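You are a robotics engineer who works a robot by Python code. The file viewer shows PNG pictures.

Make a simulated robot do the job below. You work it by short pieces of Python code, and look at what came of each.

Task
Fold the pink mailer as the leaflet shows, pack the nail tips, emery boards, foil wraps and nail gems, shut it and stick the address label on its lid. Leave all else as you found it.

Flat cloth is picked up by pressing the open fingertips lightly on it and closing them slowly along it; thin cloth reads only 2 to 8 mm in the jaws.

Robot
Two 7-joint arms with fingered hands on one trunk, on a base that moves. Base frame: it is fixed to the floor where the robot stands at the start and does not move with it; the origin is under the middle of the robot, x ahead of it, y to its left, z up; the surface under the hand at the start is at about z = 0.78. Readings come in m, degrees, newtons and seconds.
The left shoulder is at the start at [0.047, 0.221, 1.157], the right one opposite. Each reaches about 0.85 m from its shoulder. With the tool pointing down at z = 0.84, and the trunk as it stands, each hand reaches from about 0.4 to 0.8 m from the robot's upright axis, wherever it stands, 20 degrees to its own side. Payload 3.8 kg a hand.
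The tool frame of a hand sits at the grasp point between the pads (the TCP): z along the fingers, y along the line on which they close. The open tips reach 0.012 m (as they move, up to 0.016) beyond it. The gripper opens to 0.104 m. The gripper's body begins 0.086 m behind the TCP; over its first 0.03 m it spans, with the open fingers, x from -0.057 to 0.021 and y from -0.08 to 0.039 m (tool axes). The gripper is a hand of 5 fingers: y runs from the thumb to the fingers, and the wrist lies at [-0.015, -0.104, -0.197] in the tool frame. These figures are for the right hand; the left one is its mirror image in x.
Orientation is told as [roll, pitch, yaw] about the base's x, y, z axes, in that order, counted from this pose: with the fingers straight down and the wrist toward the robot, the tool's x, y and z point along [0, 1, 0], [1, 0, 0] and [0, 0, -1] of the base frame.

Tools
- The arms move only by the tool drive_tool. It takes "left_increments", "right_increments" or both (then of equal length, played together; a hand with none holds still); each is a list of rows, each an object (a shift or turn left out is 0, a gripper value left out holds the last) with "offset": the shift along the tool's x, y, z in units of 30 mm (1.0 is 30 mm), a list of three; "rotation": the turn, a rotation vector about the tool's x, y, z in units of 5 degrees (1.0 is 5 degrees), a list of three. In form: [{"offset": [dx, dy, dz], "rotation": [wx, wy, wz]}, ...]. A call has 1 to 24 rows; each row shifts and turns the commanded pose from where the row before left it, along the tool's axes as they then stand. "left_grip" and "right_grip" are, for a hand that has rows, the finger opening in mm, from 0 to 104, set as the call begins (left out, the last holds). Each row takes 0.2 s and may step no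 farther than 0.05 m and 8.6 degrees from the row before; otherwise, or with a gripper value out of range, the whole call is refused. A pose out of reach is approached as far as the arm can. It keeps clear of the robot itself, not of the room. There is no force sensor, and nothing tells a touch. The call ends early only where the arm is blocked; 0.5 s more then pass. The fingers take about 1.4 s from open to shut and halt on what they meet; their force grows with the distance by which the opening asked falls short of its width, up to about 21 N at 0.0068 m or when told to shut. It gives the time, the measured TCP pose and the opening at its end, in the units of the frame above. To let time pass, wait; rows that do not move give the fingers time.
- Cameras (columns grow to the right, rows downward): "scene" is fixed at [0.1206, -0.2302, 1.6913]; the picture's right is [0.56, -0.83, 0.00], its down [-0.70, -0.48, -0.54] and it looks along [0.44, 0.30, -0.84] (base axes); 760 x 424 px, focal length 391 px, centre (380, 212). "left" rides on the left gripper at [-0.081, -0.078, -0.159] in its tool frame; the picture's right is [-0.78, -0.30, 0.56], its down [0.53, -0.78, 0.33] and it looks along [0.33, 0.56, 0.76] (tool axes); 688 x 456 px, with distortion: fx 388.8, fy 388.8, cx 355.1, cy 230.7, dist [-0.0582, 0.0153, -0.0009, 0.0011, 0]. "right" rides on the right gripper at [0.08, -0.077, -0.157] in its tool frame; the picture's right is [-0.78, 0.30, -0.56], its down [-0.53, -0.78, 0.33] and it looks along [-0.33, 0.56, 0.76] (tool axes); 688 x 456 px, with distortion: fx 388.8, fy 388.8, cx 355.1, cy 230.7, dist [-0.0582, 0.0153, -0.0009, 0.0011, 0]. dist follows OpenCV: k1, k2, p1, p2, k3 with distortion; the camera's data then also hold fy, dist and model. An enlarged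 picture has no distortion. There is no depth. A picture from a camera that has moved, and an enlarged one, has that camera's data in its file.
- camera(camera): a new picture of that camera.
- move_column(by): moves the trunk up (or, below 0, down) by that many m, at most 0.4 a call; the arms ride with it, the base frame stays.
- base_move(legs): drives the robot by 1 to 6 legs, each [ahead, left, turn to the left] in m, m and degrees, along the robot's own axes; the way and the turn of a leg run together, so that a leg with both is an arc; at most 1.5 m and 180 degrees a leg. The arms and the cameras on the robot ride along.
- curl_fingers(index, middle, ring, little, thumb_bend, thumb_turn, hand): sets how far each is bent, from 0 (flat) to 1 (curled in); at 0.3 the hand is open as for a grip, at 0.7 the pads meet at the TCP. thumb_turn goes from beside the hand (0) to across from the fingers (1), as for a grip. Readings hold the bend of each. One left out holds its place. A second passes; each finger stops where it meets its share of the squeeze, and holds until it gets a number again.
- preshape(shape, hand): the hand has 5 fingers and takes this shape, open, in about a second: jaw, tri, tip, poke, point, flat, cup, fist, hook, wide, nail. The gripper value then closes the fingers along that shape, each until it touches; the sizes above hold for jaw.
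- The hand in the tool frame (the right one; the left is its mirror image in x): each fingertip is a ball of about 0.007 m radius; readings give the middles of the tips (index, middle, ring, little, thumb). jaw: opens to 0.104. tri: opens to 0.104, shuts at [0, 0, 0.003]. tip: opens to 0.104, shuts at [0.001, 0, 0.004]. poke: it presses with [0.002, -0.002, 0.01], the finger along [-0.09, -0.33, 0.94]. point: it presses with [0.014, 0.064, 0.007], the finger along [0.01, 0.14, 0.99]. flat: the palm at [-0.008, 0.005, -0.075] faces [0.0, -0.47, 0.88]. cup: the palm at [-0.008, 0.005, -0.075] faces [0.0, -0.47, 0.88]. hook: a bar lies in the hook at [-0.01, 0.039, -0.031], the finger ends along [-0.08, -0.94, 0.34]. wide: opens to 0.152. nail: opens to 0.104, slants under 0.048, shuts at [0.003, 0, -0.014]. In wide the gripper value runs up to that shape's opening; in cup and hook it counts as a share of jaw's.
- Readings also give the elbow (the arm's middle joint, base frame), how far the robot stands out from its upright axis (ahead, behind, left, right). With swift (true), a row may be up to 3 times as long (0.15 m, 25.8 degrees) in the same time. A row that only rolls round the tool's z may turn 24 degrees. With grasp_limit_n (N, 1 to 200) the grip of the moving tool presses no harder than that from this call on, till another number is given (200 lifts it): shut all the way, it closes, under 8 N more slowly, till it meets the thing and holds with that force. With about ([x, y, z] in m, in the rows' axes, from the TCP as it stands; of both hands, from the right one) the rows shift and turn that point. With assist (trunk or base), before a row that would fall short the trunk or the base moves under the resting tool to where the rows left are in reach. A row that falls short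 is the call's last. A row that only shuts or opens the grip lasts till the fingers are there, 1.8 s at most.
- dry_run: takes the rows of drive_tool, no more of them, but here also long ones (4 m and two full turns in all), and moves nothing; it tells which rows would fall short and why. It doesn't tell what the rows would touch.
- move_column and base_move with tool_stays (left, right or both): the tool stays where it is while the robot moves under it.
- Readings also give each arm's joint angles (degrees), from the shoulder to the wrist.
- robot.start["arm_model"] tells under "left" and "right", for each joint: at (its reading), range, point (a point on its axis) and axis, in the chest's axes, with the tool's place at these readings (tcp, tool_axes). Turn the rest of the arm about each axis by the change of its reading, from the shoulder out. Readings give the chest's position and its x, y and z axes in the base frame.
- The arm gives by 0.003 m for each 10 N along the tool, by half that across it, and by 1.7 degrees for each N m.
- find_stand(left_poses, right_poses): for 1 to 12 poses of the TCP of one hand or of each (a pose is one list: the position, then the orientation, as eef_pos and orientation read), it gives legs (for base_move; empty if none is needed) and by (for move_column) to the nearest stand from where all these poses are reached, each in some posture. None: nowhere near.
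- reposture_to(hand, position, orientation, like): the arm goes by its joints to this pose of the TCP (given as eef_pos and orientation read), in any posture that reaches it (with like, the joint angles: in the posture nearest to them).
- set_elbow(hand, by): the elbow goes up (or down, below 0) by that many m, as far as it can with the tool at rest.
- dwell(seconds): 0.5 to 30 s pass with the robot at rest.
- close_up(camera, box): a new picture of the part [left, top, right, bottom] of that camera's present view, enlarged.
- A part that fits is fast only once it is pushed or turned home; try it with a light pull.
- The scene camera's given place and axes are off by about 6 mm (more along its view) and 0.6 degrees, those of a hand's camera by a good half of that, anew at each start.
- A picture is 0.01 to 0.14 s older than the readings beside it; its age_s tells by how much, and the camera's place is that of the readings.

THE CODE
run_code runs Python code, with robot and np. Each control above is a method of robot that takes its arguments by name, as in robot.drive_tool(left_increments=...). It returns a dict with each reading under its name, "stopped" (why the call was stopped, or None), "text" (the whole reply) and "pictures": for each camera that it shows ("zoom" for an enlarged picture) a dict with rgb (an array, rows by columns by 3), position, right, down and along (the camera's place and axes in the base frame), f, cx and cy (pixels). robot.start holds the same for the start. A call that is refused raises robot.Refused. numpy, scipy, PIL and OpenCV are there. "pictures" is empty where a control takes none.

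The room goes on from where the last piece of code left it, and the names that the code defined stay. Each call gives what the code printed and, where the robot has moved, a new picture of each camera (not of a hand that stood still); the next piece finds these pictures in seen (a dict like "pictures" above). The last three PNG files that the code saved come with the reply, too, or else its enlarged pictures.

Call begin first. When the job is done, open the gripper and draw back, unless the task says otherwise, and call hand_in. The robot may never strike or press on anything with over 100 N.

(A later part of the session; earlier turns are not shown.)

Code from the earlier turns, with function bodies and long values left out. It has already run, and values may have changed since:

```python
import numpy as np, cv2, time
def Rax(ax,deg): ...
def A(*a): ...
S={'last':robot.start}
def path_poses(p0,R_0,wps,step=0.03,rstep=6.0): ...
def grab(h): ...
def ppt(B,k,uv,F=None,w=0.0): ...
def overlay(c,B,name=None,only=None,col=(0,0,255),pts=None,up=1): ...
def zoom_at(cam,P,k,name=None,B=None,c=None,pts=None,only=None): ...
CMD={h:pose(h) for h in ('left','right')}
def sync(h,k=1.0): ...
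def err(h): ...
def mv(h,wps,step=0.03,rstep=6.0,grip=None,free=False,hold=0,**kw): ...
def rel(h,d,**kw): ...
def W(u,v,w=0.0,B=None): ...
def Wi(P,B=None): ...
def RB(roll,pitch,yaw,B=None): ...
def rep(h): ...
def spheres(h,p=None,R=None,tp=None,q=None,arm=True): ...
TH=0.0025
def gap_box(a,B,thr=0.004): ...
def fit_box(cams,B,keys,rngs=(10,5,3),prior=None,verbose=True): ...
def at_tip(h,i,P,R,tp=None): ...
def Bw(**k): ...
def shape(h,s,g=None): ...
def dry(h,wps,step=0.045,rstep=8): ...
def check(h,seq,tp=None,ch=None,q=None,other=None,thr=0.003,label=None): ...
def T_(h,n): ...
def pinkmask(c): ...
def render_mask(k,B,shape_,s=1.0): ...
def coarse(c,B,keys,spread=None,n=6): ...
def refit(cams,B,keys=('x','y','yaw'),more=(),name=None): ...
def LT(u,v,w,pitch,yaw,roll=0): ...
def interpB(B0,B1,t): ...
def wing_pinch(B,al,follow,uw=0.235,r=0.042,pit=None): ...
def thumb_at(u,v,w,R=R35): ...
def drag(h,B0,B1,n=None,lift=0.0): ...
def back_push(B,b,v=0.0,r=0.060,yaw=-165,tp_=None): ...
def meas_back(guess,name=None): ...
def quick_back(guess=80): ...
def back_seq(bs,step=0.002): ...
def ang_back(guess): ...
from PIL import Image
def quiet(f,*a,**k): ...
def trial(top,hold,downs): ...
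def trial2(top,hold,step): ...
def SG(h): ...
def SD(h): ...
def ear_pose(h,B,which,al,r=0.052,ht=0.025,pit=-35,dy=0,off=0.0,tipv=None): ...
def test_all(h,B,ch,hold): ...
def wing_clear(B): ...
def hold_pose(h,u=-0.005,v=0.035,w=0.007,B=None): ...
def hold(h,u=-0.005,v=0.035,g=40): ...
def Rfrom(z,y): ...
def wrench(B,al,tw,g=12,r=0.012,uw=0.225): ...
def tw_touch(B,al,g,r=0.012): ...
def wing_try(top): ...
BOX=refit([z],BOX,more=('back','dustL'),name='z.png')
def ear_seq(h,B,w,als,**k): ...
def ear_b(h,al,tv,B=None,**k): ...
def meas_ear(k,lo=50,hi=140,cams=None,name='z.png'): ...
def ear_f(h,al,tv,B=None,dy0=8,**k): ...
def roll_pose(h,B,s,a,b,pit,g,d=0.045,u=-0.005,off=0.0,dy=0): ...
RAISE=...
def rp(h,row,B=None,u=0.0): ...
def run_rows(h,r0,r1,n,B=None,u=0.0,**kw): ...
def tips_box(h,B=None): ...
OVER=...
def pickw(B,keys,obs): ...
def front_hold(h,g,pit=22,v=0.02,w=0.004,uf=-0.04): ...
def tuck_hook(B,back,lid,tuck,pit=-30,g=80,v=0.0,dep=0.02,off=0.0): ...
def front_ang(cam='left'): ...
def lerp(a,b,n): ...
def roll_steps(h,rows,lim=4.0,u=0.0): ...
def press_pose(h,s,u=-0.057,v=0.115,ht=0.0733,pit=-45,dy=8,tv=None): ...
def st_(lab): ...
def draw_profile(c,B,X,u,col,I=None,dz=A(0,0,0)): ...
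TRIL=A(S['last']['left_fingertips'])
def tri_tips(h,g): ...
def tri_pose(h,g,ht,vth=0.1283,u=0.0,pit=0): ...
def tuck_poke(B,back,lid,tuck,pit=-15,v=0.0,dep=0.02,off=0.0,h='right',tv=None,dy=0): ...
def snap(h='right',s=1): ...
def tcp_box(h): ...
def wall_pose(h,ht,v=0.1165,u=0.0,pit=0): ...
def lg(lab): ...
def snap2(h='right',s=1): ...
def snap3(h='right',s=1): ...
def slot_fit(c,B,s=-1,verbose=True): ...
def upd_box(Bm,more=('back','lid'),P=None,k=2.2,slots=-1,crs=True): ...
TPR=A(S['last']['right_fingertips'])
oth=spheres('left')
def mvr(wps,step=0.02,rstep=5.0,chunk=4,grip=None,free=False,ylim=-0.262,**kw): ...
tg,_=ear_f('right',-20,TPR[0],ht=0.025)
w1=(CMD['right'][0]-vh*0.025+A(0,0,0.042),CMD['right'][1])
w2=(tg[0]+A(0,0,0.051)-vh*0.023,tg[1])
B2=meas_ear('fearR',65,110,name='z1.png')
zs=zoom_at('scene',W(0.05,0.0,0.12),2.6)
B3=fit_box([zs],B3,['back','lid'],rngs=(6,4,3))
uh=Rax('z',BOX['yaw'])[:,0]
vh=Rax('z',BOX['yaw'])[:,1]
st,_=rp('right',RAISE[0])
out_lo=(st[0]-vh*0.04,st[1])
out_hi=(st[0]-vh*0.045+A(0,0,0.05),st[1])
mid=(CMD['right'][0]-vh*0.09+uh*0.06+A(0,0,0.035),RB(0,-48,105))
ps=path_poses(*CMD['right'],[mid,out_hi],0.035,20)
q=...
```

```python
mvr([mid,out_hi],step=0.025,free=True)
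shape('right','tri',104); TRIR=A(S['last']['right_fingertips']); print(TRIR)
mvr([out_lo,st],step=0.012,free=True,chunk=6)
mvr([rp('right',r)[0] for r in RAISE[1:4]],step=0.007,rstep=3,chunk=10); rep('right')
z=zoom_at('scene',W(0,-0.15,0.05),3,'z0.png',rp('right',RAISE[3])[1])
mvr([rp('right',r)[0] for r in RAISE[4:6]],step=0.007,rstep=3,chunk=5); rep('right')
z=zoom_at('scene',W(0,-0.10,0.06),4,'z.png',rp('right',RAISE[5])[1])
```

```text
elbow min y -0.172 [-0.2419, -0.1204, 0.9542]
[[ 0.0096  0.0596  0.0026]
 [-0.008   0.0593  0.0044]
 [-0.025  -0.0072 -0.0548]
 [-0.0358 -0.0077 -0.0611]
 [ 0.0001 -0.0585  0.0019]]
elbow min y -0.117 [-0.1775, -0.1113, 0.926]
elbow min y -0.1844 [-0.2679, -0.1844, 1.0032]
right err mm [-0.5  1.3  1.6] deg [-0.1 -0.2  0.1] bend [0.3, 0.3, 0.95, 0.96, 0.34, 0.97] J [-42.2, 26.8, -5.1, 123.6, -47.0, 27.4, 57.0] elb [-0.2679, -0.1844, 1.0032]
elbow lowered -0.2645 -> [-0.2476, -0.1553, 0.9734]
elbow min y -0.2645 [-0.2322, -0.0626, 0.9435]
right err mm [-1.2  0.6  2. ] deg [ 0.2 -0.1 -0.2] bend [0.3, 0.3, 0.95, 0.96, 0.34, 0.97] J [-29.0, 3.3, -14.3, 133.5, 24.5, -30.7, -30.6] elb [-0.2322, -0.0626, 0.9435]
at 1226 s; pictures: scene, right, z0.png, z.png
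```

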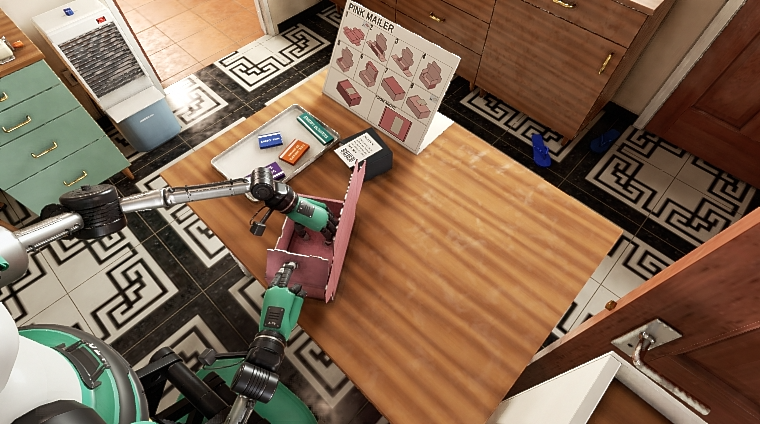

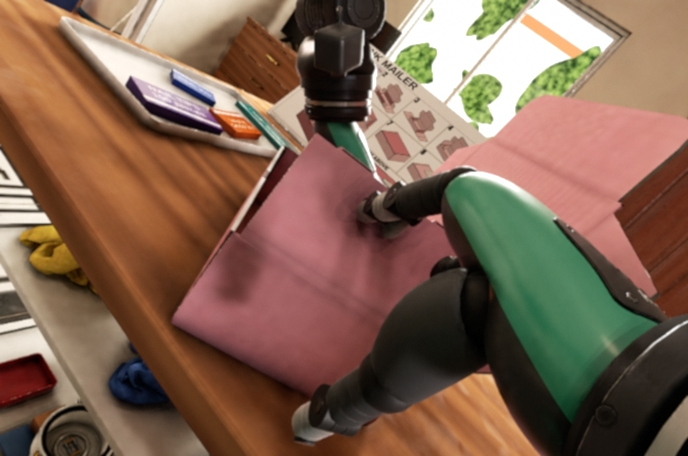

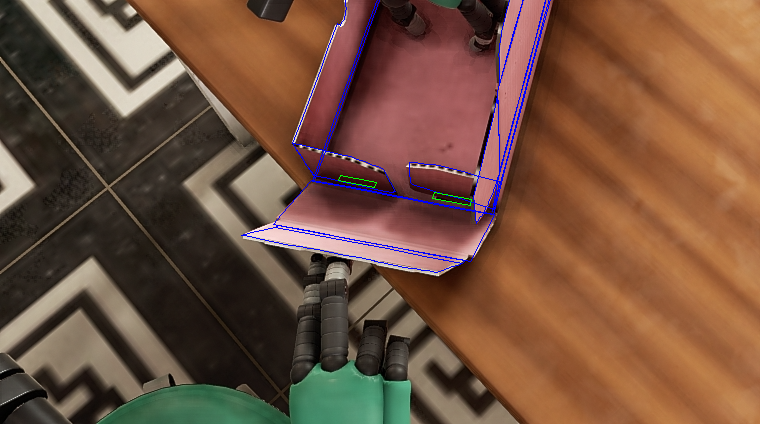

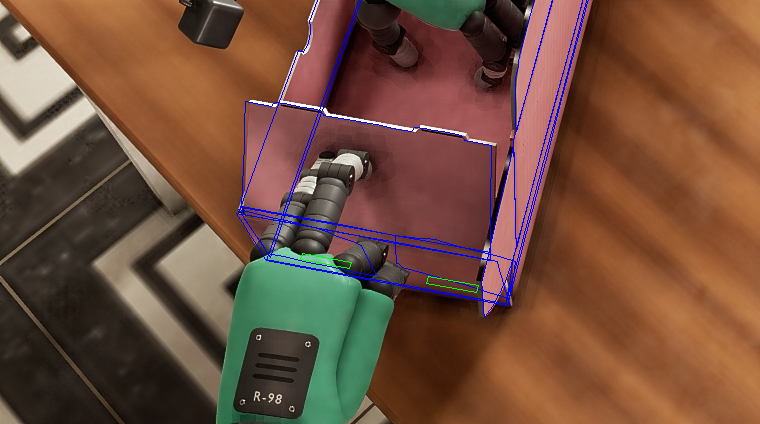

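```python
run_rows('right',OVER[0],OVER[1],3); run_rows('right',OVER[1],OVER[2],4); rep('right'); print(tips_box('right')[[1,2,4]])
BL=rp('right',OVER[2])[1]
zr=zoom_at('right',W(-0.07,-0.11,0.06),2.5,'zr.png')
def tuck_hook(B,back,lid,tuck,pit=-30,g=80,v=0.0,dep=0.02,off=0.0,h='right',dy=0):
    B2=dict(B,back=back,lid=lid,tuck=tuck); P=ppt(B2,'tuck',[(0.362-dep,v)],w=-TH-0.007-off)[0]
    return at_tip(h,1,P,RB(0,pit,dy,B),T_(h,g)[1]),B2
othR=spheres('right')
tg,Bt=tuck_hook(BL,BOX['back'],BOX['lid'],0,pit=-15,dep=0.022,off=0.018,h='left')
w1=(CMD['left'][0]+A(0,0,0.11)-uh*0.02,CMD['left'][1]); w2=(tg[0]-uh*0.10+A(0,0,0.045),tg[1]); w3=(tg[0]+A(0,0,0.045),tg[1])
check('left',[(str(i),p,BL) for i,p in enumerate(path_poses(*CMD['left'],[w1,w2,w3,tg],0.06,20))],T_('left',80),None,None,othR,0.01)
dry('left',[w1,w2,w3,tg])
```

```text
right err mm [-0.8  0.7  1.5] deg [ 0.   0.  -0.1] bend [0.47, 0.48, 0.95, 0.96, 0.48, 1.0] J [-7.6, 9.8, -25.4, 125.1, 0.2, -49.6, 3.6] elb [-0.1284, -0.0961, 0.9122]
[[-0.0037 -0.0643  0.0802]
 [ 0.0121 -0.1269  0.1198]
 [-0.0122 -0.1317  0.0536]]
0 [ 57.  28. -61.  80.  72. -58. -26.]  elb [0.14 0.49 1.05] (0.065, 'thumb1', 'index2') [] ['front:thumb2(in) 5']
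1 [ 61.  32. -59.  86.  74. -64. -22.]  elb [0.15 0.51 1.07] (0.07, 'index3', 'middle2') [] []
2 [ 62.  34. -56.  92.  76. -65. -19.]  elb [0.14 0.52 1.08] (0.071, 'index3', 'middle1') [] []
3 [ 63.  36. -53.  97.  78. -65. -17.]  elb [0.14 0.53 1.08] (0.094, 'index3', 'middle1') [] []
4 [ 64.  37. -50. 101.  80. -66. -14.]  elb [0.14 0.54 1.09] (0.119, 'thumb3', 'index1') [] []
5 [ 66.  38. -48. 104.  82. -66. -11.]  elb [0.15 0.54 1.1 ] (0.142, 'thumb3', 'index1') [] []
6 [ 70.  29. -51.  97.  78. -65. -10.]  elb [0.17 0.5  1.11] (0.136, 'thumb3', 'index1') [] []
7 [ 73.  21. -54.  87.  75. -64. -10.]  elb [0.19 0.46 1.11] (0.141, 'thumb3', 'middle1') [] []
8 [ 69.  22. -56.  88.  73. -60. -12.]  elb [0.18 0.46 1.09] (0.108, 'thumb3', 'middle1') [] ['tuck:little3(out) 10']
left 12 every row is in reach
at 1232 s; pictures: scene, right, zr.png
```

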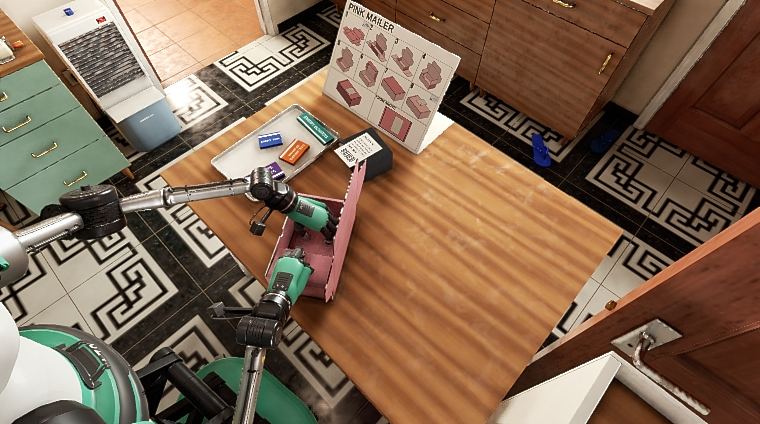

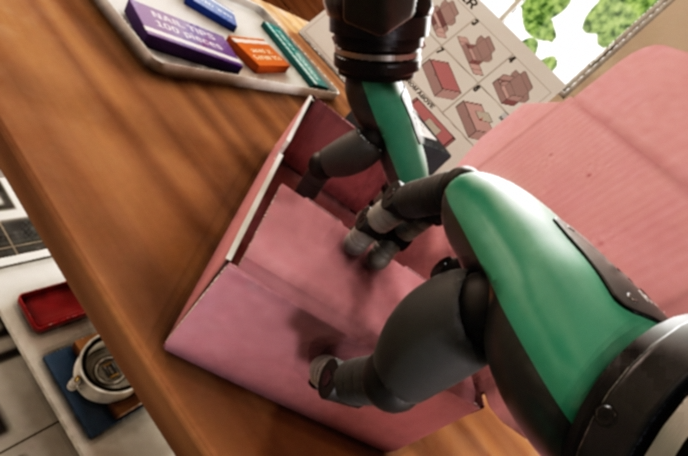

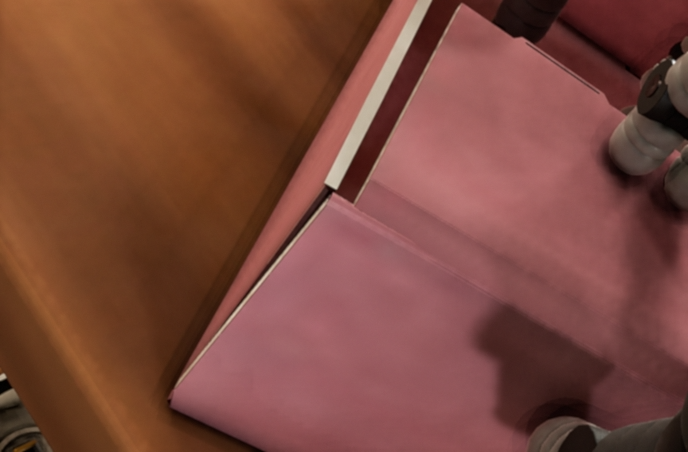

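```python
rel('left',(0,0,0.02),step=0.005); sync('left')
upd_box(BL,crs=False,slots=0); BL=rp('right',OVER[2])[1]
tg,Bt=tuck_hook(BL,BOX['back'],BOX['lid'],0,pit=-15,dep=0.022,off=0.018,h='left')
w1=(CMD['left'][0]+A(0,0,0.095)-uh*0.012,CMD['left'][1]); w2=(tg[0]-uh*0.10+A(0,0,0.045),tg[1]); w3=(tg[0]+A(0,0,0.045),tg[1])
mv('left',w1,step=0.02); mv('left',[w2,w3],grip=80,free=True); mv('left',tg,step=0.015,free=True)
def meas_bl(Bm):
    zs=zoom_at('scene',W(0.05,0.0,0.12),2.6); B3=coarse(zs,Bm,['back','lid']); B3=quiet(fit_box,[zs],B3,['back','lid'],rngs=(6,4,3)); overlay(zs,B3,'z.png'); return B3['back'],B3['lid']
for a in ((84,4,1),(87,7,2),(89,10,3)):
    mv('left',tuck_hook(BL,*a,pit=-15,dep=0.022,h='left')[0],step=0.006); b,l=meas_bl(dict(BL,back=a[0]+1,lid=a[1],tuck=a[2])); print(a,round(b,1),round(l,1))
    if b>89.3: break
BOX['back']=b; BOX['lid']=l
```

```text
{'x': 0.4059, 'y': 0.1602, 'yaw': -66.582, 'back': 80.0949, 'lid': 4.8916} n 62 med 0.31
(84, 4, 1) 86.1 4.1
(87, 7, 2) 89.0 4.6
(89, 10, 3) 87.7 11.7
at 1243 s; pictures: scene, left, z.png
```

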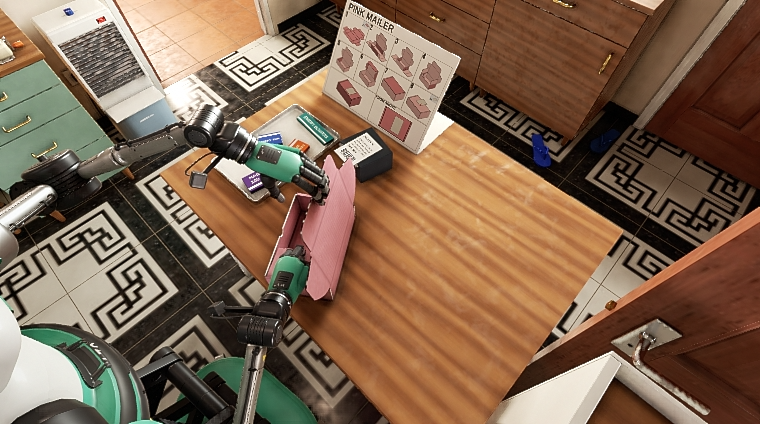

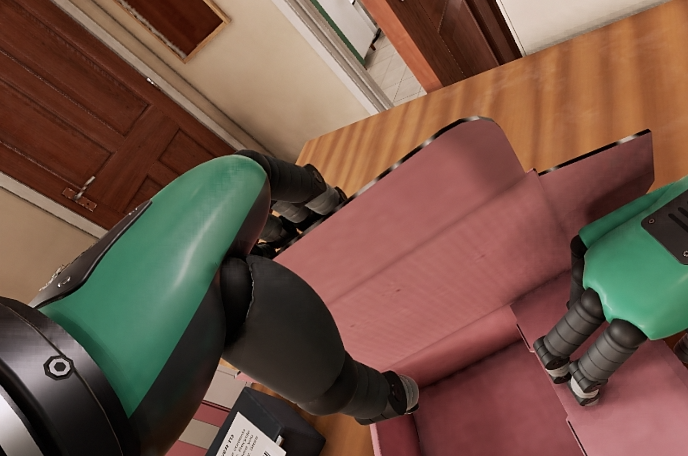

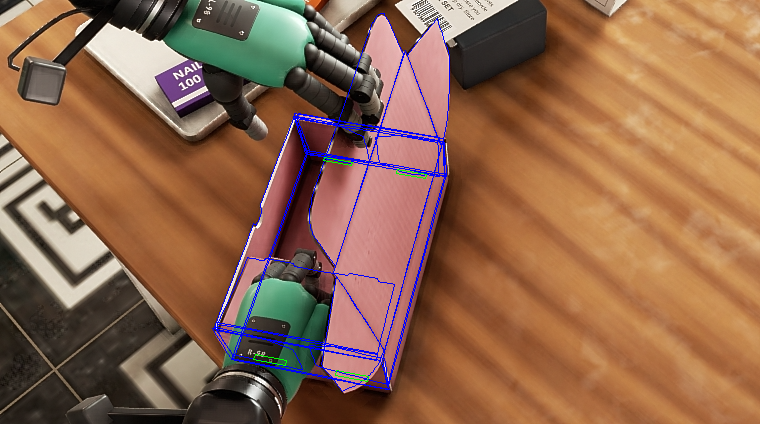

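```python
mv('left',tuck_hook(BL,88,8,2.5,pit=-15,dep=0.022,h='left')[0],step=0.004); BOX['back']=89.5; BOX['lid']=6.5; BOX['tuck']=2
upd_box(rp('right',OVER[2])[1],crs=False,slots=0,more=())
uh=Rax('z',BOX['yaw'])[:,0]; vh=Rax('z',BOX['yaw'])[:,1]
TRIL55=TRIL.copy()
def lgh(h,lab): print(lab,'err',err(h)[0].round(1),'tcp',tcp_box(h),'open',S['last'][h+'_opening'],'mid/thumb',tips_box(h)[[1,4],1:].tolist(),'ring',S['last'][h+'_bend'][2])
for g,ht,pit in ((58,0.052,-20),(54,0.051,-13),(48,0.050,-7),(42,0.049,-2),(35,0.049,0),(28,0.049,0)):
    mv('right',tri_pose('right',g,ht,0.1295,u=-0.008,pit=pit),step=0.004,rstep=2.5,grip=g,hold=1,grasp_limit_n=9); lgh('right',g)
    if err('right')[0][2]>4: print('resists'); break
zl=grab('left'); Image.fromarray(zl['rgb']).save('zl.png'); zr=zoom_at('right',W(-0.07,-0.11,0.06),3,'zr.png'); print(S['last']['right_elbow'])
```

```text
{'x': 0.4095, 'y': 0.1614, 'yaw': -66.8267} n 54 med 0.74
58 err [ 0.8 -0.2  1. ] tcp [-0.0072 -0.0954  0.0688] open 0.0587 mid/thumb [[-0.0589, 0.0773], [-0.1296, 0.0531]] ring 0.95
54 err [0.  0.7 1.4] tcp [-0.0084 -0.096   0.0636] open 0.0436 mid/thumb [[-0.0665, 0.0664], [-0.1228, 0.0554]] ring 0.99
48 err [ 0.8 -0.9  0.4] tcp [-0.0065 -0.0978  0.0577] open 0.047 mid/thumb [[-0.0667, 0.0568], [-0.1299, 0.0509]] ring 0.95
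42 err [ 0.5 -0.1  0.2] tcp [-0.0074 -0.1003  0.0536] open 0.0419 mid/thumb [[-0.0712, 0.0507], [-0.1282, 0.049]] ring 0.95
35 err [-0.2  0.1  1. ] tcp [-0.0079 -0.1042  0.0534] open 0.0377 mid/thumb [[-0.0782, 0.0511], [-0.128, 0.0514]] ring 0.98
28 err [0.4 1.6 1.1] tcp [-0.009  -0.1066  0.0535] open 0.0301 mid/thumb [[-0.084, 0.0509], [-0.1276, 0.052]] ring 1.0
[-0.0322, -0.1113, 0.9172]
at 1250 s; pictures: scene, right, left, z.png, zl.png, zr.png
```

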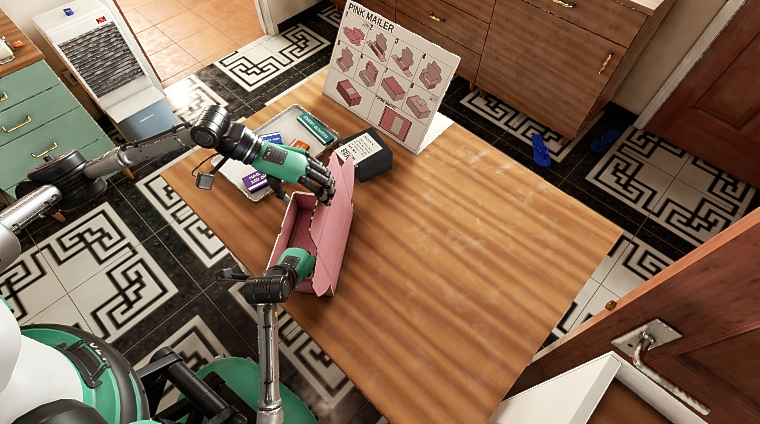

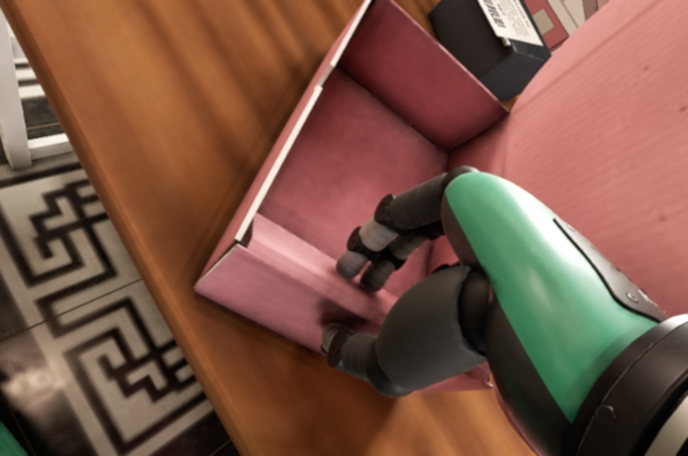

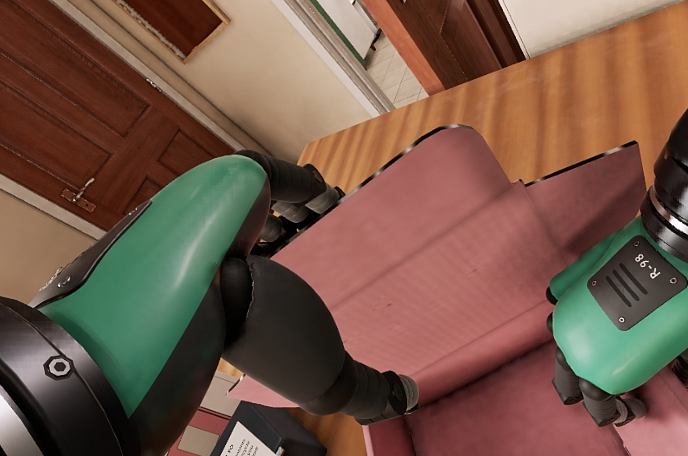

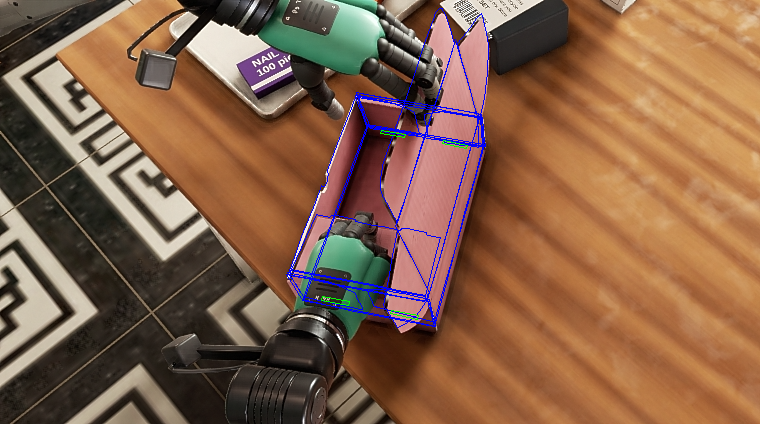

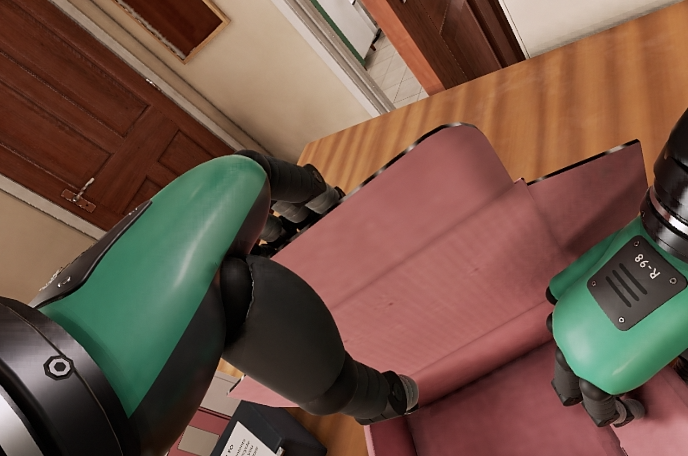

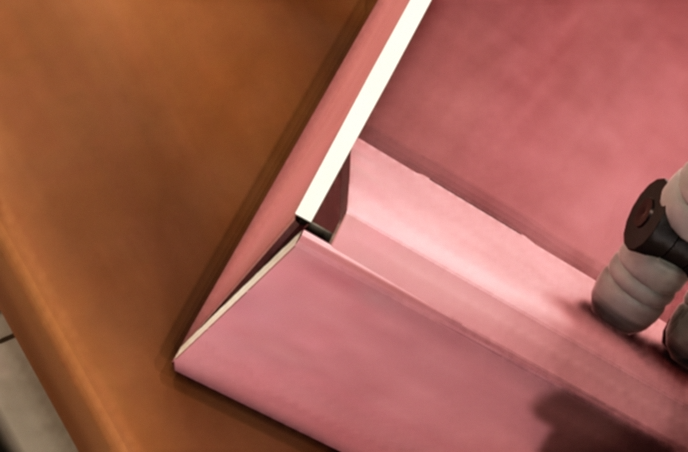

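```python
Bm=Bw(sideR=90,spineR=55,innerR=85)
upd_box(Bm,crs=True,slots=0,more=('lid',)); Bm=Bw(sideR=90,spineR=55,innerR=85)
zr6=zoom_at('right',W(-0.075,-0.11,0.06),7)
I=draw_profile(zr6,Bw(sideR=90,spineR=50,innerR=90),'R',-1,(0,160,255)); draw_profile(zr6,Bw(sideR=90,spineR=75,innerR=65),'R',-1,(0,255,0),I); I.save('zr.png'); Image.fromarray(zr6['rgb']).save('zr0.png')
print(tips_box('right')[[1,4]],tcp_box('right'))
```

```text
{'x': 0.4111, 'y': 0.1669, 'yaw': -64.88, 'lid': 4.8736} n 51 med 0.33
[[ 0.0027 -0.0878  0.0509]
 [-0.0098 -0.131   0.052 ]] [-0.0082 -0.11    0.0535]
at 1250 s; pictures: z.png, zr.png, zr0.png
```

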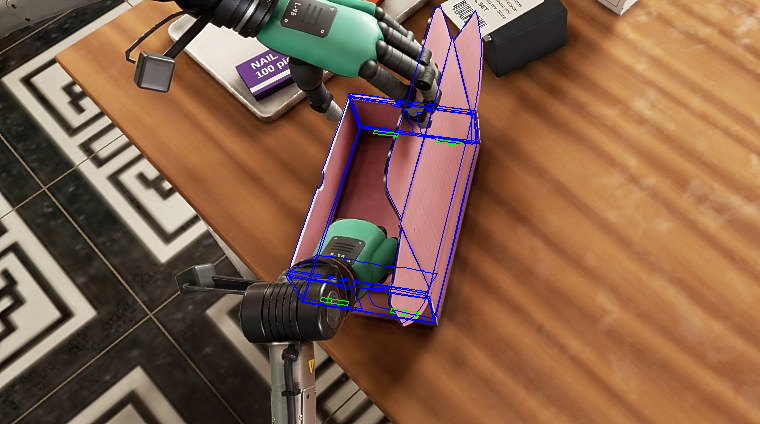

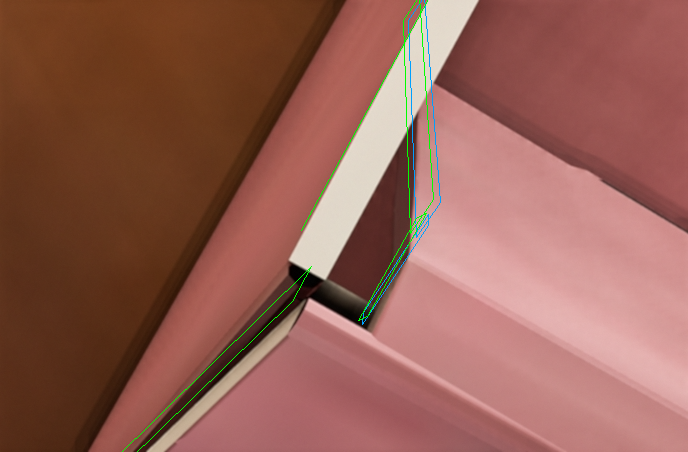

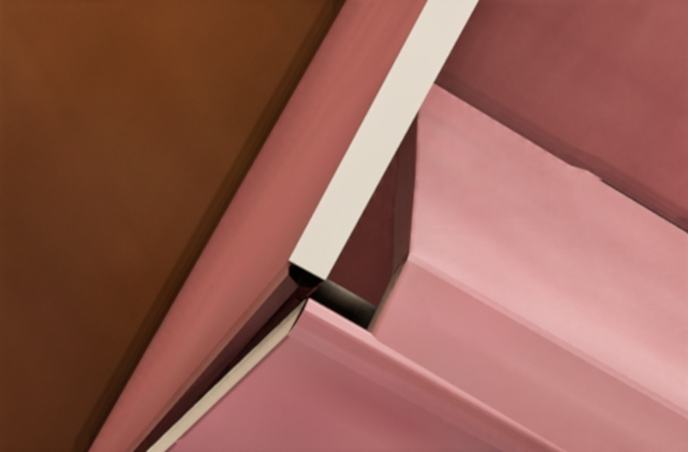

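```python
uh=Rax('z',BOX['yaw'])[:,0]; vh=Rax('z',BOX['yaw'])[:,1]
BOX['x']-=float(vh[0]*0.002); BOX['y']-=float(vh[1]*0.002)
ims=[]
def snapc(h,s):
    zr=zoom_at(h,W(-0.075,s*0.115,0.06),6); ims.append(zr['rgb'][60:400,170:520])
for g,f in ((22,12),(15,15),(0,15),(0,200)):
    mv('right',wall_pose('right',0.048,float(0.128-0.008-max(g,10)/2000),u=-0.008),step=0.002,grip=g,hold=3,grasp_limit_n=f); lgh('right',(g,f)); snapc('right',-1)
Image.fromarray(np.hstack(ims)).save('zr.png')
zl=zoom_at('left',W(0.03,-0.11,0.01),3,'zl.png')
```

```text
(22, 12) err [1.8 0.4 1.5] tcp [-0.0076 -0.1072  0.0495] open 0.0219 mid/thumb [[-0.0894, 0.0465], [-0.1245, 0.0475]] ring 1.0
(15, 15) err [0.7 0.4 0.5] tcp [-0.0081 -0.1117  0.0485] open 0.0181 mid/thumb [[-0.0966, 0.046], [-0.1253, 0.0464]] ring 1.0
(0, 15) err [0.9 1.3 1.1] tcp [-0.0088 -0.1136  0.0491] open 0.0158 mid/thumb [[-0.0987, 0.0444], [-0.1273, 0.047]] ring 1.0
(0, 200) err [1.1 1.3 1.1] tcp [-0.0087 -0.1135  0.0491] open 0.0138 mid/thumb [[-0.0997, 0.0461], [-0.1272, 0.047]] ring 1.0
at 1256 s; pictures: scene, right, zr.png, zl.png
```

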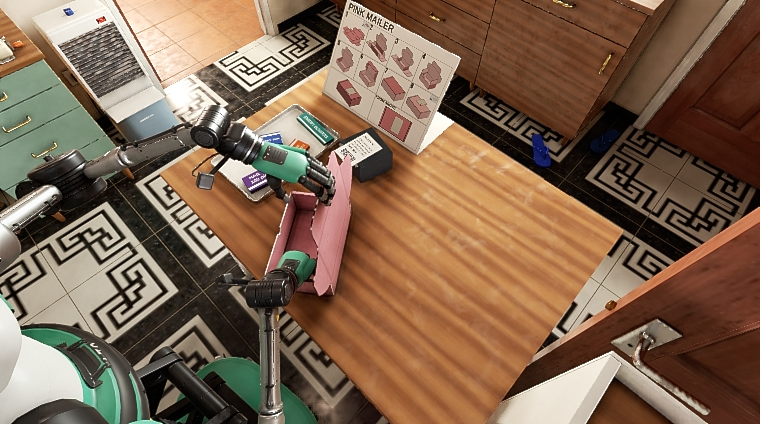

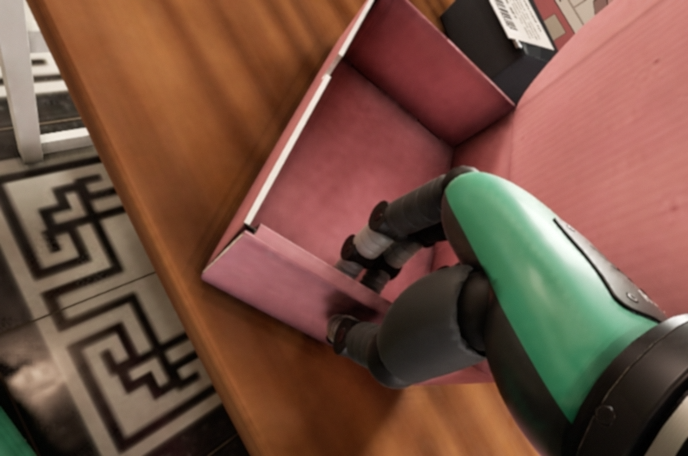

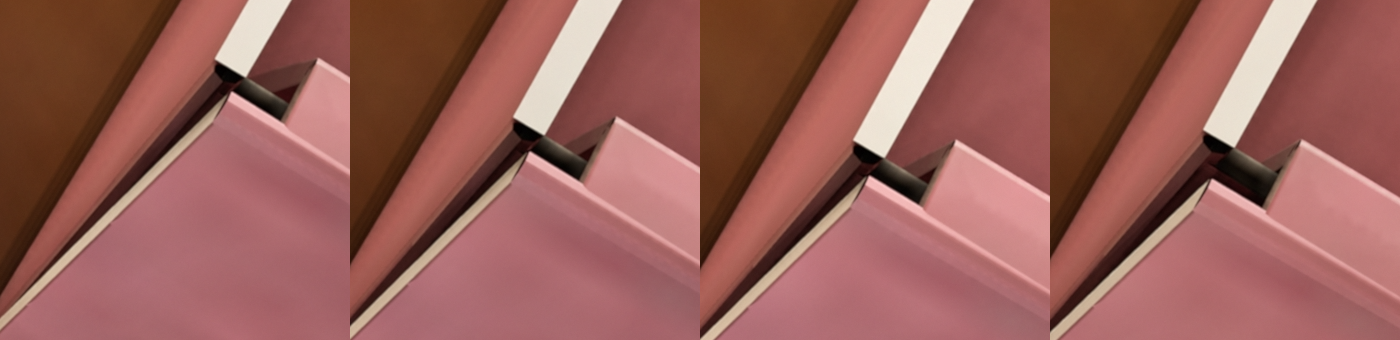

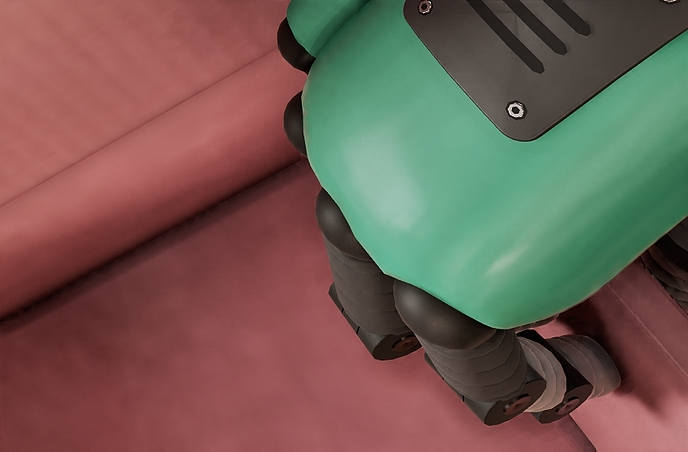

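```python
mv('right',wall_pose('right',0.056,0.108,u=-0.008),step=0.003,grip=45,hold=2,grasp_limit_n=200)
mvr([wall_pose('right',0.112,0.105,u=-0.008)],step=0.012,grip=60,free=True,chunk=8)
shape('right','jaw',60)
upd_box(Bw(sideR=84,spineR=70,innerR=60),crs=True,slots=0,more=('lid',))
zr=zoom_at('right',W(-0.06,-0.10,0.05),3.5,'zr.png'); zl=zoom_at('left',W(0.02,-0.09,0.03),2.5,'zl.png')
```

```text
elbow min y -0.1113 [0.0008, -0.1113, 0.9252]
{'x': 0.4116, 'y': 0.1726, 'yaw': -63.9942, 'lid': 3.7971} n 55 med 0.64
at 1263 s; pictures: scene, right, z.png, zr.png, zl.png
```

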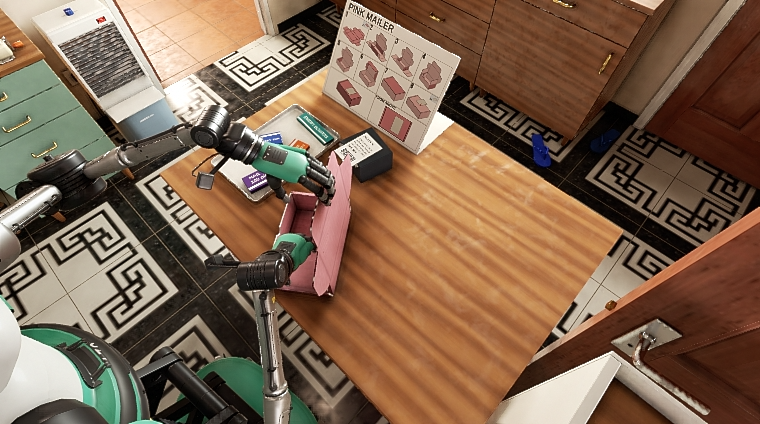

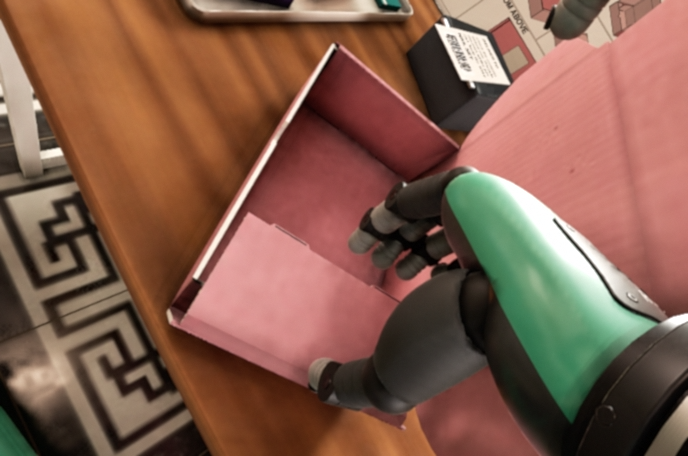

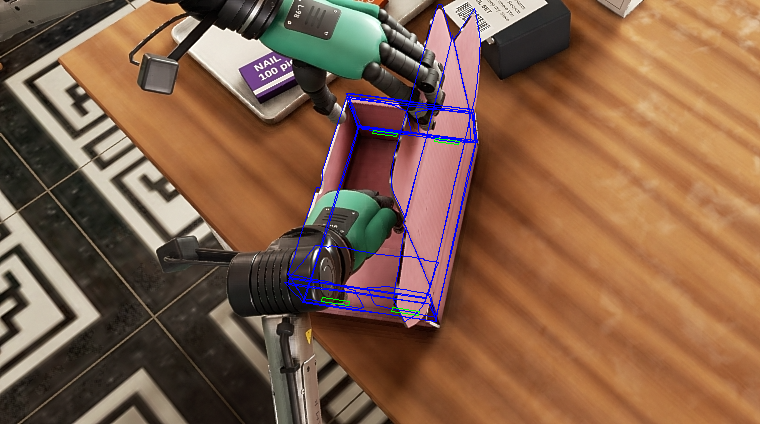

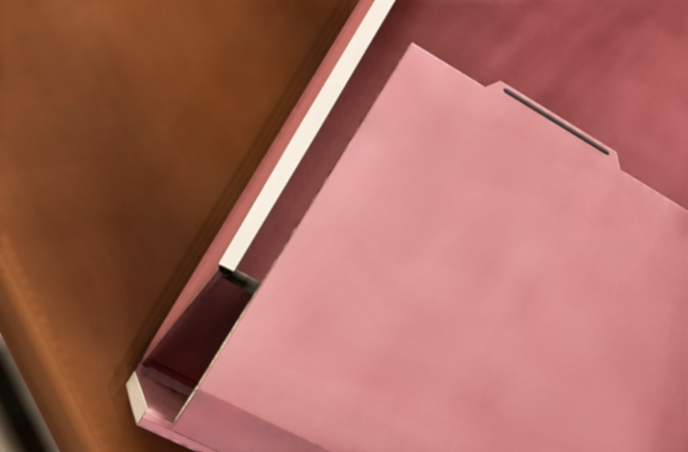

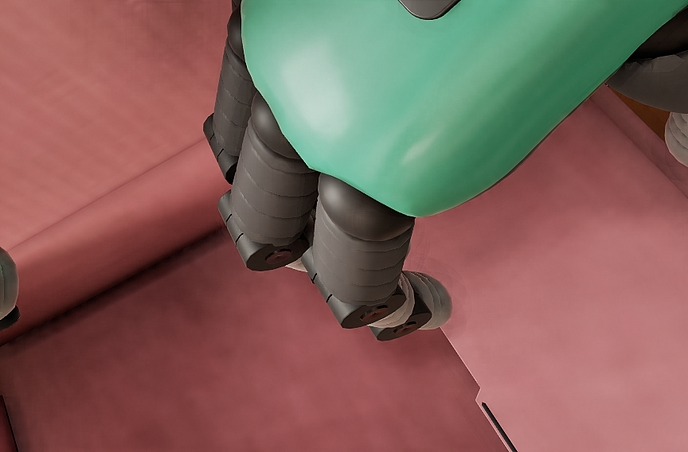

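```python
obs=[('sideR',(-0.077,-0.192),(142,424),zr,-TH/2),('sideR',(-0.077,-0.12),(131,377),zr,-TH/2),('spineR',(-0.073,-0.192),(174,422),zr,-TH),('spineR',(-0.073,-0.199),(197,388),zr,-TH),('innerR',(-0.07,-0.269),(413,43),zr,-TH),('front',(-0.148,-0.117),(227,268),zr,-TH/2)]
B4=pickw(Bw(sideR=70,spineR=75,innerR=45),['sideR','spineR','innerR','front','x','y'],obs)
BOX['x']=B4['x']; BOX['y']=B4['y']; uh=Rax('z',BOX['yaw'])[:,0]; vh=Rax('z',BOX['yaw'])[:,1]
s0,a0,b0=B4['sideR'],B4['spineR'],B4['innerR']
RE2=[(s0,a0,b0,-18,72,0.052,0.008,0),(s0+6,a0+2,b0+2,-14,66,0.053,0,0),(86,a0+8,b0+5,-8,55,0.054,0,0),(90,100,48,0,36,0.054,0,0),(90,92,68,6,27,0.054,0,0)]
for r in RE2:
    tg,B2=rp('right',r,u=0.0); a=spheres('right',*tg,tp=T_('right',r[4]),arm=False); print(np.round(r),gap_box(a,B2,0.008),Wi(tg[0]+tg[1]@T_('right',r[4])[[1,4]].T[:,0]).round(3),Wi(tg[0]+tg[1]@T_('right',r[4])[4]).round(3))
```

```text
{'sideR': 73.608, 'spineR': 125.4297, 'innerR': -16.9175, 'front': 88.3476, 'x': 0.4066, 'y': 0.1672} [ 1.3 -5.9  1.9 -0.9 -0.9  4.7 -2.7 -0.5  1.6  1.5 -0.6  1.1]
[ 74. 125. -17. -18.  72.   0.   0.   0.] [] [ 0.    -0.081  0.08 ] [-0.011 -0.163  0.055]
[ 80. 127. -15. -14.  66.   0.   0.   0.] ['innerR:middle3(out) 0'] [-0.    -0.073  0.063] [-0.011 -0.15   0.045]
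[ 86. 133. -12.  -8.  55.   0.   0.   0.] ['fearR:thumb3(out) 8', 'sideR:thumb3(out) 4', 'innerR:middle3(out) 0'] [ 0.    -0.068  0.049] [-0.011 -0.136  0.04 ]
[ 90. 100.  48.   0.  36.   0.   0.   0.] ['fearR:thumb3(out) -1', 'sideR:thumb3(out) -2', 'spineR:thumb1(out) 7', 'innerR:index3(out) -0'] [ 0.    -0.078  0.028] [-0.011 -0.127  0.029]
[90. 92. 68.  6. 27.  0.  0.  0.] ['fearR:thumb3(out) -1', 'sideR:thumb3(out) -2', 'spineR:thumb1(out) 4', 'innerR:index3(out) -0'] [ 0.    -0.087  0.023] [-0.011 -0.127  0.027]
at 1263 s; pictures: none, as the robot has not moved
```

```python
mvr([rp('right',RE2[0])[0]],step=0.01,rstep=4,grip=72,free=True,chunk=8)
for r in lerp(RE2[0],RE2[1],2)+lerp(RE2[1],RE2[2],3)+lerp(RE2[2],RE2[3],4)+lerp(RE2[3],RE2[4],2):
    mv('right',rp('right',r)[0],step=0.005,rstep=2.5,grip=float(r[4]),hold=1); lgh('right',np.round(r[:5]))
    if err('right')[0][2]>4.5: print('resists'); break
upd_box(Bw(sideR=90,spineR=90,innerR=70),crs=True,slots=0,more=('lid',)); lgh('right','now')
zr=zoom_at('right',W(-0.06,-0.10,0.05),3.5,'zr.png')
```

```text
elbow min y -0.1579 [-0.0963, -0.1579, 0.9283]
[ 77. 126. -16. -16.  69.] err [-1.3  0.2  2.1] tcp [-0.0116 -0.1186  0.0662] open 0.069 mid/thumb [[-0.0786, 0.0745], [-0.1583, 0.0514]] ring 0.44
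[ 80. 127. -15. -14.  66.] err [0.  0.6 4.7] tcp [-0.0113 -0.1126  0.0622] open 0.0677 mid/thumb [[-0.0733, 0.0678], [-0.1515, 0.0481]] ring 0.44
resists
{'x': 0.4095, 'y': 0.171, 'yaw': -63.642, 'lid': 3.8448} n 54 med 0.42
now err [0.  0.6 4.7] tcp [-0.0099 -0.1169  0.0622] open 0.0677 mid/thumb [[-0.0777, 0.0678], [-0.1558, 0.0481]] ring 0.44
at 1266 s; pictures: scene, right, z.png, zr.png
```

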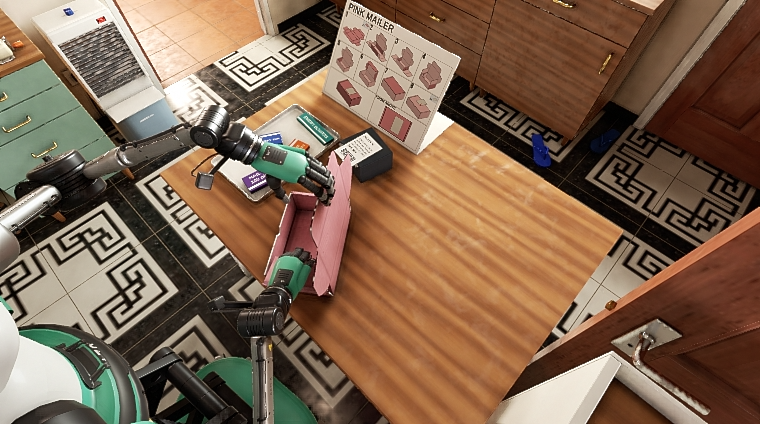

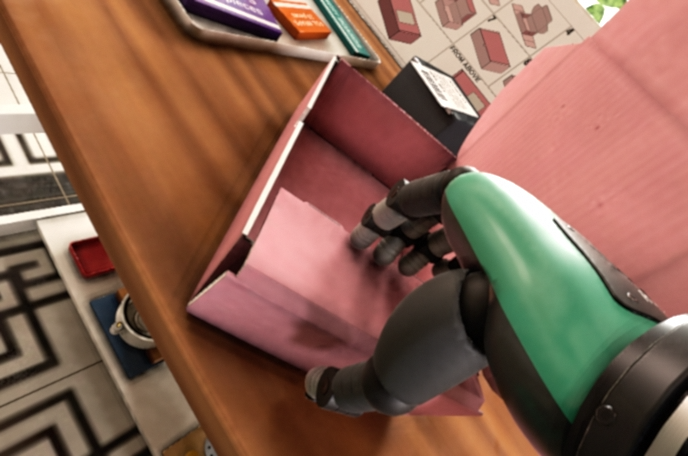

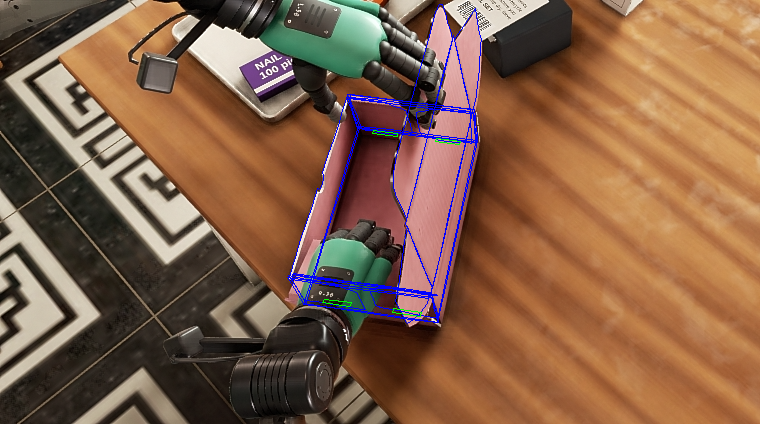

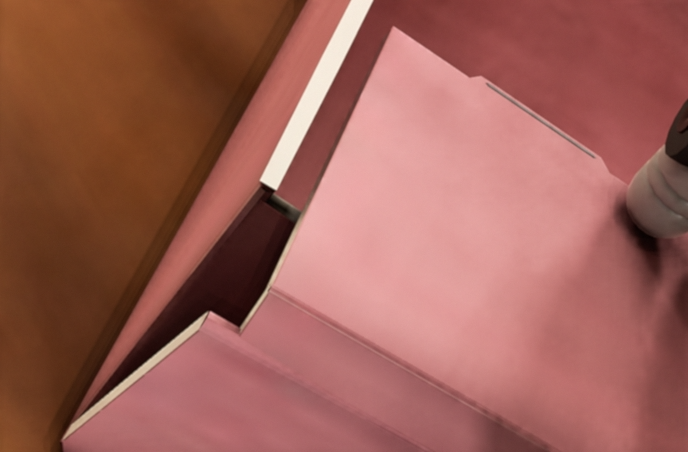

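```python
uh=Rax('z',BOX['yaw'])[:,0]; vh=Rax('z',BOX['yaw'])[:,1]
rel('right',(0,0,0.012),step=0.003,hold=1); sync('right',0.5); lgh('right','eased')
rel('left',uh*0.028,step=0.012); rel('left',(0,0,0.045),step=0.015,free=True)
Bm=Bw(sideR=76,spineR=85,innerR=30,lid=4,tuck=0); 
upd_box(Bm,crs=True,slots=0,more=('back','lid')); BOX['tuck']=0
uh=Rax('z',BOX['yaw'])[:,0]; vh=Rax('z',BOX['yaw'])[:,1]
HL=(W(-0.003,0.035,0.007),RB(0,0.5,-10))
way=[(CMD['left'][0]-uh*0.12,CMD['left'][1]),(HL[0]+A(0,0,0.125)-uh*0.02,RB(0,-4,-8)),(HL[0]+A(0,0,0.05),HL[1]),(HL[0]+A(0,0,0.02),HL[1])]
Bm=Bw(sideR=76,spineR=85,innerR=30)
check('left',[(str(i),p,Bm) for i,p in enumerate(path_poses(*CMD['left'],way,0.05,20))],T_('left',40),None,None,spheres('right'),0.01); dry('left',way+[HL])
```

```text
eased err [-0.2  0.7 -0.5] tcp [-0.0107 -0.1169  0.0684] open 0.0671 mid/thumb [[-0.0776, 0.0732], [-0.1561, 0.055]] ring 0.44
{'x': 0.4068, 'y': 0.1697, 'yaw': -63.4648, 'back': 84.5755, 'lid': 9.5212} n 52 med 0.17
0 [ 69.  34. -49. 100.  81. -66. -11.]  elb [0.16 0.52 1.11] (0.144, 'thumb3', 'palm') [] []
1 [ 65.  41. -46. 106.  84. -66. -12.]  elb [0.14 0.55 1.1 ] (0.147, 'thumb3', 'palm') [] []
2 [ 62.  48. -42. 111.  88. -66. -14.]  elb [0.11 0.58 1.11] (0.152, 'index3', 'palm') [] []
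3 [ 61.  45. -46. 107.  86. -66. -19.]  elb [0.12 0.57 1.09] (0.123, 'index3', 'index1') [] []
4 [ 60.  42. -49. 101.  84. -65. -23.]  elb [0.13 0.56 1.08] (0.102, 'index3', 'index1') [] []
5 [ 59.  38. -52.  93.  83. -65. -28.]  elb [0.13 0.54 1.08] (0.082, 'index3', 'middle1') [] []
6 [ 59.  34. -55.  85.  81. -64. -34.]  elb [0.14 0.52 1.07] (0.077, 'index3', 'middle1') [] []
7 [ 59.  30. -57.  79.  79. -63. -37.]  elb [0.15 0.5  1.06] (0.075, 'index3', 'middle2') [] []
8 [ 58.  26. -60.  72.  78. -61. -40.]  elb [0.15 0.48 1.05] (0.074, 'palm', 'middle1') [] []
9 [ 57.  24. -60.  69.  78. -59. -43.]  elb [0.15 0.47 1.04] (0.071, 'palm', 'middle2') [] []
left 12 every row is in reach
at 1270 s; pictures: scene, right, left, z.png
```

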